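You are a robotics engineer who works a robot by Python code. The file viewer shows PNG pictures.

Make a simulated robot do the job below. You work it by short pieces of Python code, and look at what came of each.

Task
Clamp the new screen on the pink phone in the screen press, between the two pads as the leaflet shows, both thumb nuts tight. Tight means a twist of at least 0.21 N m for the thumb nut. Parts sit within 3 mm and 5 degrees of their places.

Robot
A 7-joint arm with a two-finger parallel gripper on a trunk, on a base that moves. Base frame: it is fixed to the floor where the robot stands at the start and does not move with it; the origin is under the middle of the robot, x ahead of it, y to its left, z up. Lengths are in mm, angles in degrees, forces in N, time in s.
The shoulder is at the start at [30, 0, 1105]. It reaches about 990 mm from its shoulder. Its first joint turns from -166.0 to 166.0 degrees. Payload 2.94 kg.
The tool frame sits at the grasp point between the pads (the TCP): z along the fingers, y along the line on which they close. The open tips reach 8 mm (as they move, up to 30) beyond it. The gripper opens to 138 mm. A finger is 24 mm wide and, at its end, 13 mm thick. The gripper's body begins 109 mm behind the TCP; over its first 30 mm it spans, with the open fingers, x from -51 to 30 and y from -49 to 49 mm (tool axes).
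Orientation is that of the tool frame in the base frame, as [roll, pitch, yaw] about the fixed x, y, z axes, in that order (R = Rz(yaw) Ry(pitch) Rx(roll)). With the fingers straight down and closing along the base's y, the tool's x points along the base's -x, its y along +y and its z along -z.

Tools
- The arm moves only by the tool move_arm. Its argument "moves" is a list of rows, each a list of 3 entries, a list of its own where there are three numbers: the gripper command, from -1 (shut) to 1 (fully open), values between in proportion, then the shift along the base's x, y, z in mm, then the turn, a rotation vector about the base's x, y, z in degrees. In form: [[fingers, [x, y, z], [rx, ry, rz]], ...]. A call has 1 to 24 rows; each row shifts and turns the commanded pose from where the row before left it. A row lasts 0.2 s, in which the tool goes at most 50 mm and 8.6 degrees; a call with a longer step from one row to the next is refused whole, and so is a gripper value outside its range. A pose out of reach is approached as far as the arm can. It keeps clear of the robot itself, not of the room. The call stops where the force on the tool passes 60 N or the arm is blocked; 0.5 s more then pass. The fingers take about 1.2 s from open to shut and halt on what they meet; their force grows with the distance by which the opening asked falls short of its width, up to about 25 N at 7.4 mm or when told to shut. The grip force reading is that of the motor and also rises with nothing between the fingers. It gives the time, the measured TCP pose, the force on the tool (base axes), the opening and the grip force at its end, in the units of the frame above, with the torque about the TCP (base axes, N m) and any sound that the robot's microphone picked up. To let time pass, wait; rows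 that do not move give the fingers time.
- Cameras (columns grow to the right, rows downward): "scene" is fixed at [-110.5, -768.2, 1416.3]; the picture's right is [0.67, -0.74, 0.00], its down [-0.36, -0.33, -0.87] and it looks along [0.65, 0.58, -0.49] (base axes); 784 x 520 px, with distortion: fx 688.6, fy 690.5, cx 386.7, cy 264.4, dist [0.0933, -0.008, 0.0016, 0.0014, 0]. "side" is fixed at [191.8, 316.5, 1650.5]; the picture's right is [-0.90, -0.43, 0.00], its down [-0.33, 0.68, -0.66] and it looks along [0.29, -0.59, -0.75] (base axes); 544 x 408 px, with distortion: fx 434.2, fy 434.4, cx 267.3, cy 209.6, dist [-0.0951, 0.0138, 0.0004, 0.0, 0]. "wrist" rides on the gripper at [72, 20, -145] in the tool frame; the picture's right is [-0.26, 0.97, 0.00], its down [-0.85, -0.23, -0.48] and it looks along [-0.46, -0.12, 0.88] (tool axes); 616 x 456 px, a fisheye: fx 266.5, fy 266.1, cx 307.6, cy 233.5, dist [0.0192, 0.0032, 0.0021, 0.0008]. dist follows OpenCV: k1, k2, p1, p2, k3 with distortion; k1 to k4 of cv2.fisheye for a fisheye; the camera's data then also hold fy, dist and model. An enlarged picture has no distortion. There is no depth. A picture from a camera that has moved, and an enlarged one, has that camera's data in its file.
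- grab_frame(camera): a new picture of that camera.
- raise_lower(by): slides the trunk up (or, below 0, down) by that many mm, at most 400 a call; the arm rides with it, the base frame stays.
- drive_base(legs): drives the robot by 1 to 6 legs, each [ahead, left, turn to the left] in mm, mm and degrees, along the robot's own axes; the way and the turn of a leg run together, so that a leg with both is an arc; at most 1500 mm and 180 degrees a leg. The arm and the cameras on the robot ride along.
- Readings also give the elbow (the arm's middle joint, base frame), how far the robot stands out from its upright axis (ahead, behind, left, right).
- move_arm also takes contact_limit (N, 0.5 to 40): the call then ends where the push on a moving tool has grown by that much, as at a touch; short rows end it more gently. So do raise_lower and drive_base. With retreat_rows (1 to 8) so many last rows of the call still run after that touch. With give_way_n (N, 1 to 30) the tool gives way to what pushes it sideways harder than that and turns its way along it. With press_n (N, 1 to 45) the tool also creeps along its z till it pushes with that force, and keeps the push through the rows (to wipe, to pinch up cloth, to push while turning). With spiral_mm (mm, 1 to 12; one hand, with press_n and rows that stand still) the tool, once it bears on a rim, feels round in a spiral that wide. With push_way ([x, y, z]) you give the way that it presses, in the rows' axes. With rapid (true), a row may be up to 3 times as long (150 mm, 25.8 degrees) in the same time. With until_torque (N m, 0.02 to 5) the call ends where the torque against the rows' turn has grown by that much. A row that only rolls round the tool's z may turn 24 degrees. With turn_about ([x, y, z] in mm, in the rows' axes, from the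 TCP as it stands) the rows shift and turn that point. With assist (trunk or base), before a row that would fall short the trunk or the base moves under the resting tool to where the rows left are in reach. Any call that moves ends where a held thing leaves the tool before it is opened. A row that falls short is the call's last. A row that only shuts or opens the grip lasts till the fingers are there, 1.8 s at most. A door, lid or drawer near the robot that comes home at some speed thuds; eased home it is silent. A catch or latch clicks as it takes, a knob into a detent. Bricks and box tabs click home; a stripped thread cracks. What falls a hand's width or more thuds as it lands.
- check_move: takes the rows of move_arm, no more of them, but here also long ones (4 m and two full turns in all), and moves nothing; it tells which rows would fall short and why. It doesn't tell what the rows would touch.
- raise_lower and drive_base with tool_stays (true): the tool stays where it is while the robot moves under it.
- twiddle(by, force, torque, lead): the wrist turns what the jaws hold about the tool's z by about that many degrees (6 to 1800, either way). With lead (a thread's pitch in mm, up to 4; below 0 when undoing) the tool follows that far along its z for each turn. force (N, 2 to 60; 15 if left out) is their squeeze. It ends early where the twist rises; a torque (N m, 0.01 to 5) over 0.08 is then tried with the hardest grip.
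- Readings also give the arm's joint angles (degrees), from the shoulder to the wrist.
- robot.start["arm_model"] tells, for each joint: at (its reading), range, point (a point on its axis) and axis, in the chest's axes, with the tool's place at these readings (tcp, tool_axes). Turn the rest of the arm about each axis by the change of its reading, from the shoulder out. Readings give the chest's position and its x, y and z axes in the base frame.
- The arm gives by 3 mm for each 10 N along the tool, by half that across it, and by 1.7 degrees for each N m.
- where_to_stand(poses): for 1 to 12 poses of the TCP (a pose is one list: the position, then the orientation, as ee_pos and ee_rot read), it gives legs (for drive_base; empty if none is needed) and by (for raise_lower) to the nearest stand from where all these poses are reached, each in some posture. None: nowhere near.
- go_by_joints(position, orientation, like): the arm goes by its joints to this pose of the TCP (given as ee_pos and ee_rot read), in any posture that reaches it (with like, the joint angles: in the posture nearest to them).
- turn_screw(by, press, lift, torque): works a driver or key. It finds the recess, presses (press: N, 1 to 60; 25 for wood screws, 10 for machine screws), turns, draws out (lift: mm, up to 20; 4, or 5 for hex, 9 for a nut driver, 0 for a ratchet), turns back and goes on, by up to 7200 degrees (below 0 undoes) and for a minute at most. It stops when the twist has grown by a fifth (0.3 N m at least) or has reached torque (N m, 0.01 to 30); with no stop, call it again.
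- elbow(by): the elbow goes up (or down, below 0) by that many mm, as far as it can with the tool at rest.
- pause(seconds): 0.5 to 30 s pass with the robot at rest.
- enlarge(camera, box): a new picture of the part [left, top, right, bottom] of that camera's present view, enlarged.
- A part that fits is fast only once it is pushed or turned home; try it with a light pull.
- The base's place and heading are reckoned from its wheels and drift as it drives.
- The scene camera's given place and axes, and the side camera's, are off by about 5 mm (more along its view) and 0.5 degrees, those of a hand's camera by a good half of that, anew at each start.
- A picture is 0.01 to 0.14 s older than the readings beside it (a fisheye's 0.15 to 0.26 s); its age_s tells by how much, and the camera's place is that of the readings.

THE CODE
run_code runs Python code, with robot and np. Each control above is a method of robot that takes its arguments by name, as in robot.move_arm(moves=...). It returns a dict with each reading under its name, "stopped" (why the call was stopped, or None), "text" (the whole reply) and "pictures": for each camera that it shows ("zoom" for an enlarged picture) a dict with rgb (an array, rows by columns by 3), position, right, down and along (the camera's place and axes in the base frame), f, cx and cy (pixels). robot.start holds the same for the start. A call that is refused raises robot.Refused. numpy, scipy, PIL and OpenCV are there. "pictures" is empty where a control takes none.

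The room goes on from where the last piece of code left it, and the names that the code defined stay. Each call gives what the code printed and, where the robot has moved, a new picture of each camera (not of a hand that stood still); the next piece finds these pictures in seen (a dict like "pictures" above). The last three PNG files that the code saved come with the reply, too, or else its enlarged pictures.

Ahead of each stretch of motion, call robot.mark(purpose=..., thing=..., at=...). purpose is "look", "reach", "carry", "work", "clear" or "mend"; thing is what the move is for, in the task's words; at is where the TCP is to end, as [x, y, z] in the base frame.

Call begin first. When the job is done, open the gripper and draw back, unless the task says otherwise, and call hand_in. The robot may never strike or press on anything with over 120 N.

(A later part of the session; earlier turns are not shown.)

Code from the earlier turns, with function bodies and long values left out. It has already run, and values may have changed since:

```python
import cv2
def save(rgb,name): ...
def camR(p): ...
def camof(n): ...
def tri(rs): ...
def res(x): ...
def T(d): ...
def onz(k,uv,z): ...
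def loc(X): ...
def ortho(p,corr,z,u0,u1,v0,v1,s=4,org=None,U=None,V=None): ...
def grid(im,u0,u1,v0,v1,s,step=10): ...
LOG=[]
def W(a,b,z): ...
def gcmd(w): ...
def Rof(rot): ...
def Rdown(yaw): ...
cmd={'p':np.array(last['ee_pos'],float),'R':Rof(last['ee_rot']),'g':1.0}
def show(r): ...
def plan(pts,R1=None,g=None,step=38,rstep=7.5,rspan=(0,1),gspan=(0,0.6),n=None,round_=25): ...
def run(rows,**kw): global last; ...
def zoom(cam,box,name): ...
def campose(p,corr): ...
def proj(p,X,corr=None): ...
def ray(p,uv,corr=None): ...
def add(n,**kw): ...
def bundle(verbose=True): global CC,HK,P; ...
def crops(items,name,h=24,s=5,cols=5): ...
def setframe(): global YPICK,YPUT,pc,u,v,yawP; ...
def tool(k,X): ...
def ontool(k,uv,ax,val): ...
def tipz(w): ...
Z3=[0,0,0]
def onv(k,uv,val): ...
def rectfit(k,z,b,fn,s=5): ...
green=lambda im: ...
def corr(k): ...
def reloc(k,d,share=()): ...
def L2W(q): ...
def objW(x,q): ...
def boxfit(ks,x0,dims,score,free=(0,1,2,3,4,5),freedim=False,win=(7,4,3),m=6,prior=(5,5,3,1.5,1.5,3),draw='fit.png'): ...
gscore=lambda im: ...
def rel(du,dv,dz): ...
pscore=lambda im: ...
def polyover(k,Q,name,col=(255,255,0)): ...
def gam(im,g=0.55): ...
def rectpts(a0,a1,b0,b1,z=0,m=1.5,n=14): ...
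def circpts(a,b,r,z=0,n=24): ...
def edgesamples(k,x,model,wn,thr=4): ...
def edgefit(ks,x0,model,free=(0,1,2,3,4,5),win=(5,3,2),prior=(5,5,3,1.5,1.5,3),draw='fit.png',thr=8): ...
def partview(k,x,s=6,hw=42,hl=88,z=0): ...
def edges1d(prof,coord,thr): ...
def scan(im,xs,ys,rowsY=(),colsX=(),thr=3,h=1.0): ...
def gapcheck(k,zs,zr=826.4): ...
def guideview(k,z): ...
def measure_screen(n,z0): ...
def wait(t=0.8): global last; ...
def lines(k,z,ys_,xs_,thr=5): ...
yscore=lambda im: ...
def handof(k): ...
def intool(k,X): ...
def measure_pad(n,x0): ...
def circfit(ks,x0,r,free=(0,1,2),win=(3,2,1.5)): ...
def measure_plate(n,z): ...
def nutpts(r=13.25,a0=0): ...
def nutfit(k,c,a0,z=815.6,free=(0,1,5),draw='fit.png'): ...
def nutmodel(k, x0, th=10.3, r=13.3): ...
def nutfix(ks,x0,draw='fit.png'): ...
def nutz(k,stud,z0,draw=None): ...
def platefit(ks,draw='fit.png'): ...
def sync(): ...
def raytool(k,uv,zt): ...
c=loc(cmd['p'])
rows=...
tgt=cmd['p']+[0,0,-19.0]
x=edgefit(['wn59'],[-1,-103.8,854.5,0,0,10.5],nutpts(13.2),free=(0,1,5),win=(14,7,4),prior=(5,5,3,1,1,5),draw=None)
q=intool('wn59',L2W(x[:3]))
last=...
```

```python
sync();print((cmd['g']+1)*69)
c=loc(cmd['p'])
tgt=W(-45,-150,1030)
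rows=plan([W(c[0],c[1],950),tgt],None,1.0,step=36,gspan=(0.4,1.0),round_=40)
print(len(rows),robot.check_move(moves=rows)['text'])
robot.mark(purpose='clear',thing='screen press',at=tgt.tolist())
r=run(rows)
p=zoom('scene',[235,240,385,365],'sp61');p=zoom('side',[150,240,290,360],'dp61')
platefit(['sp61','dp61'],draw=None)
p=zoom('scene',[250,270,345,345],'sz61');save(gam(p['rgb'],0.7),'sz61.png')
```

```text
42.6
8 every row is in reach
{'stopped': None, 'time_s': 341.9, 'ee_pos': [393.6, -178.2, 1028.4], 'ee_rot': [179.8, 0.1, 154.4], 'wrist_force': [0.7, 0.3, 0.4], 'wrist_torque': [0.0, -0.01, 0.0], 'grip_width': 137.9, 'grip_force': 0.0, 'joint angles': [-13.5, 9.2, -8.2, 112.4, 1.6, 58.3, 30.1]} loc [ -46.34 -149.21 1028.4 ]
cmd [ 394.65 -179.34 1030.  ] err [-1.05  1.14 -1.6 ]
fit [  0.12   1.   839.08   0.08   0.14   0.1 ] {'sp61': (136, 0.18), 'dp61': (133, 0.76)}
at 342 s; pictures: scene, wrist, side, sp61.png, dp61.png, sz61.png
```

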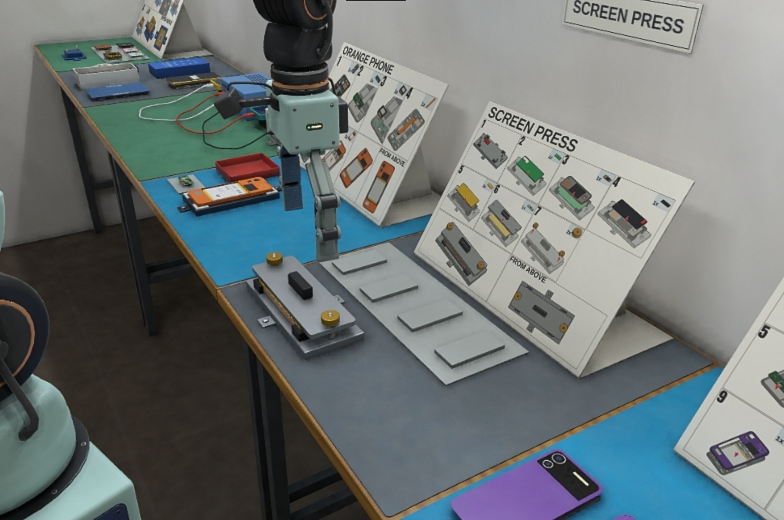

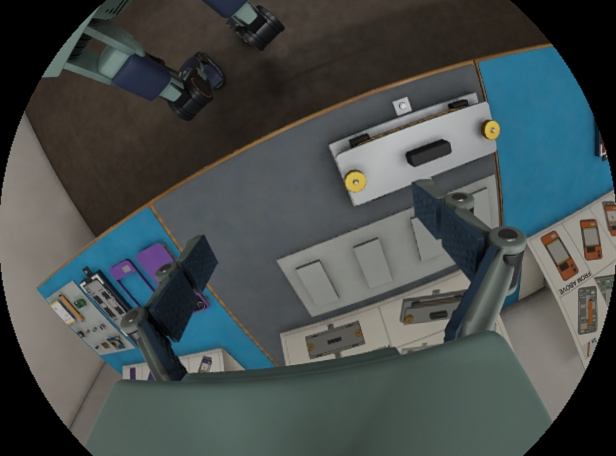

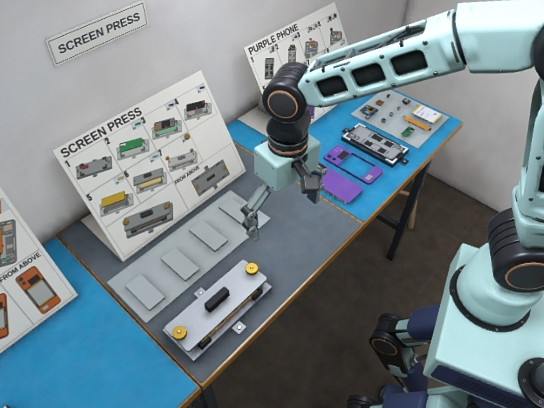

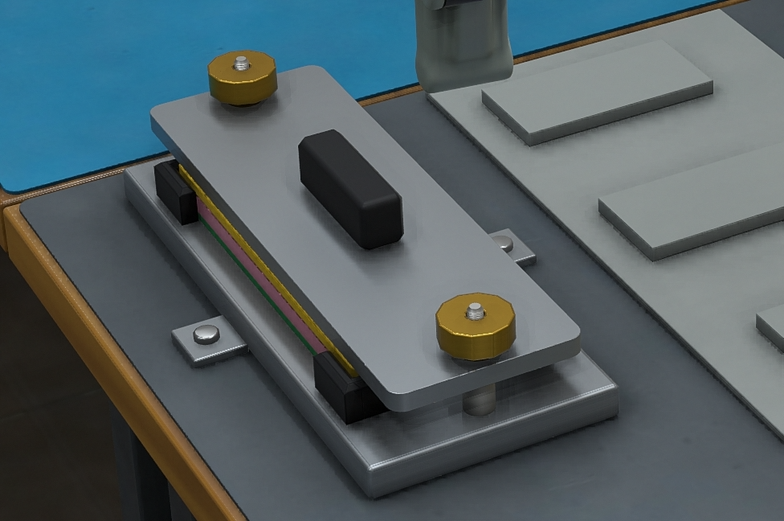

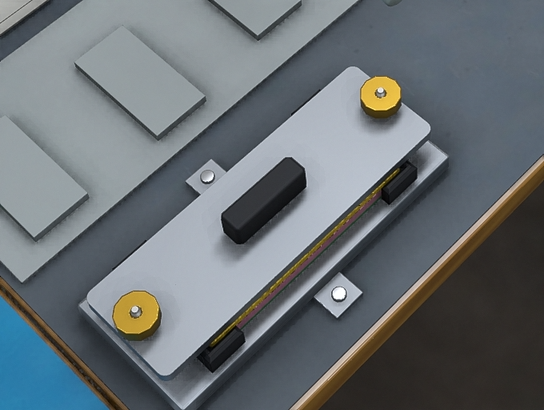

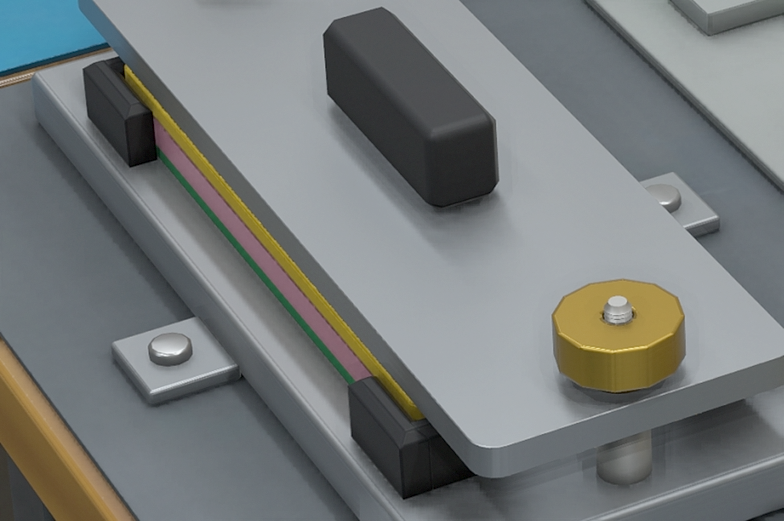

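```python
ims=[]
for cam in ('scene','side'):
    a=robot.start['pictures'][cam]['rgb'].astype(float);b=robot.grab_frame(camera=cam)['pictures'][cam]['rgb'].astype(float)
    b*=np.median(a,(0,1))/np.median(b,(0,1));d=np.clip(np.abs(cv2.GaussianBlur(a-b,(0,0),1)).max(2)*4,0,255).astype(np.uint8)
    ims.append(cv2.copyMakeBorder(d,0,520-d.shape[0],0,0,cv2.BORDER_CONSTANT))
save(np.hstack(ims),'diff.png')
print([l for r in LOG for l in r['text'].split('\n') if any(w in l.lower() for w in ('sound','crack','thud','click','heard'))])
for a in (-10,5): nutfix(['sp61','dp61'],[0,104,854,0,0,a],draw=None);nutfix(['sp61','dp61'],[0,-103.8,854,0,0,a],draw=None)
```

```text
[]
fit [ -0.34 104.01 854.38   0.     0.   -19.27] {'sp61': (78, 0.28), 'dp61': (80, 0.72)}
fit [   0.23 -103.46  854.25    0.      0.    -15.27] {'sp61': (82, 0.34), 'dp61': (80, 0.56)}
fit [ -0.21 103.97 854.4    0.     0.    10.01] {'sp61': (79, 0.42), 'dp61': (81, 0.63)}
fit [   0.23 -103.48  854.28    0.      0.     14.59] {'sp61': (83, 0.33), 'dp61': (79, 0.46)}
at 342 s; pictures: diff.png
```

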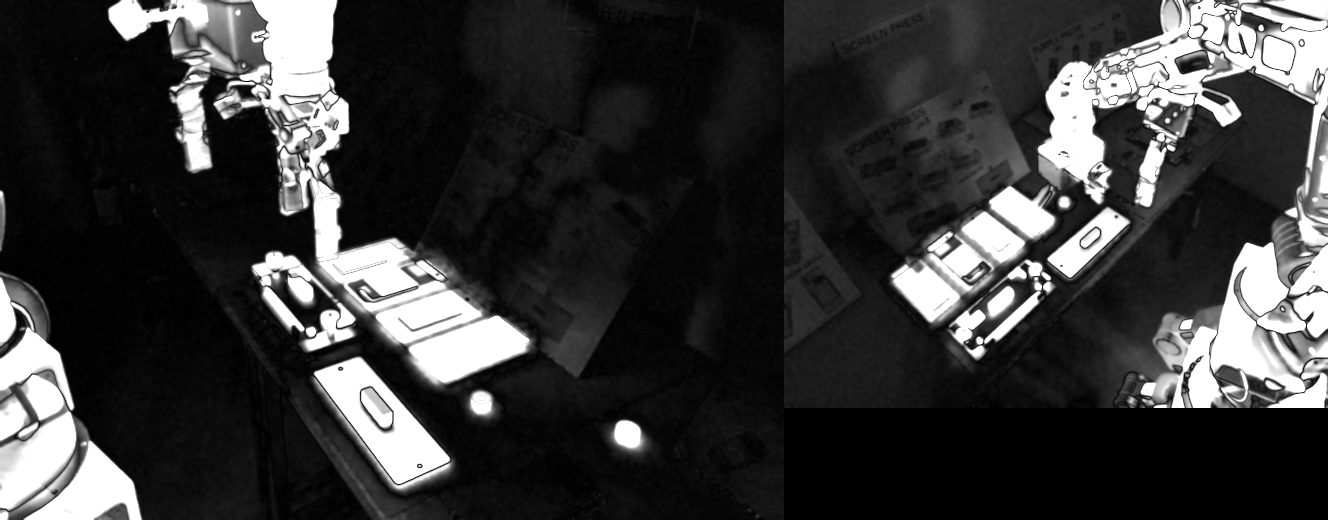

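Request:
hand_in()

```text
Handed in.
```

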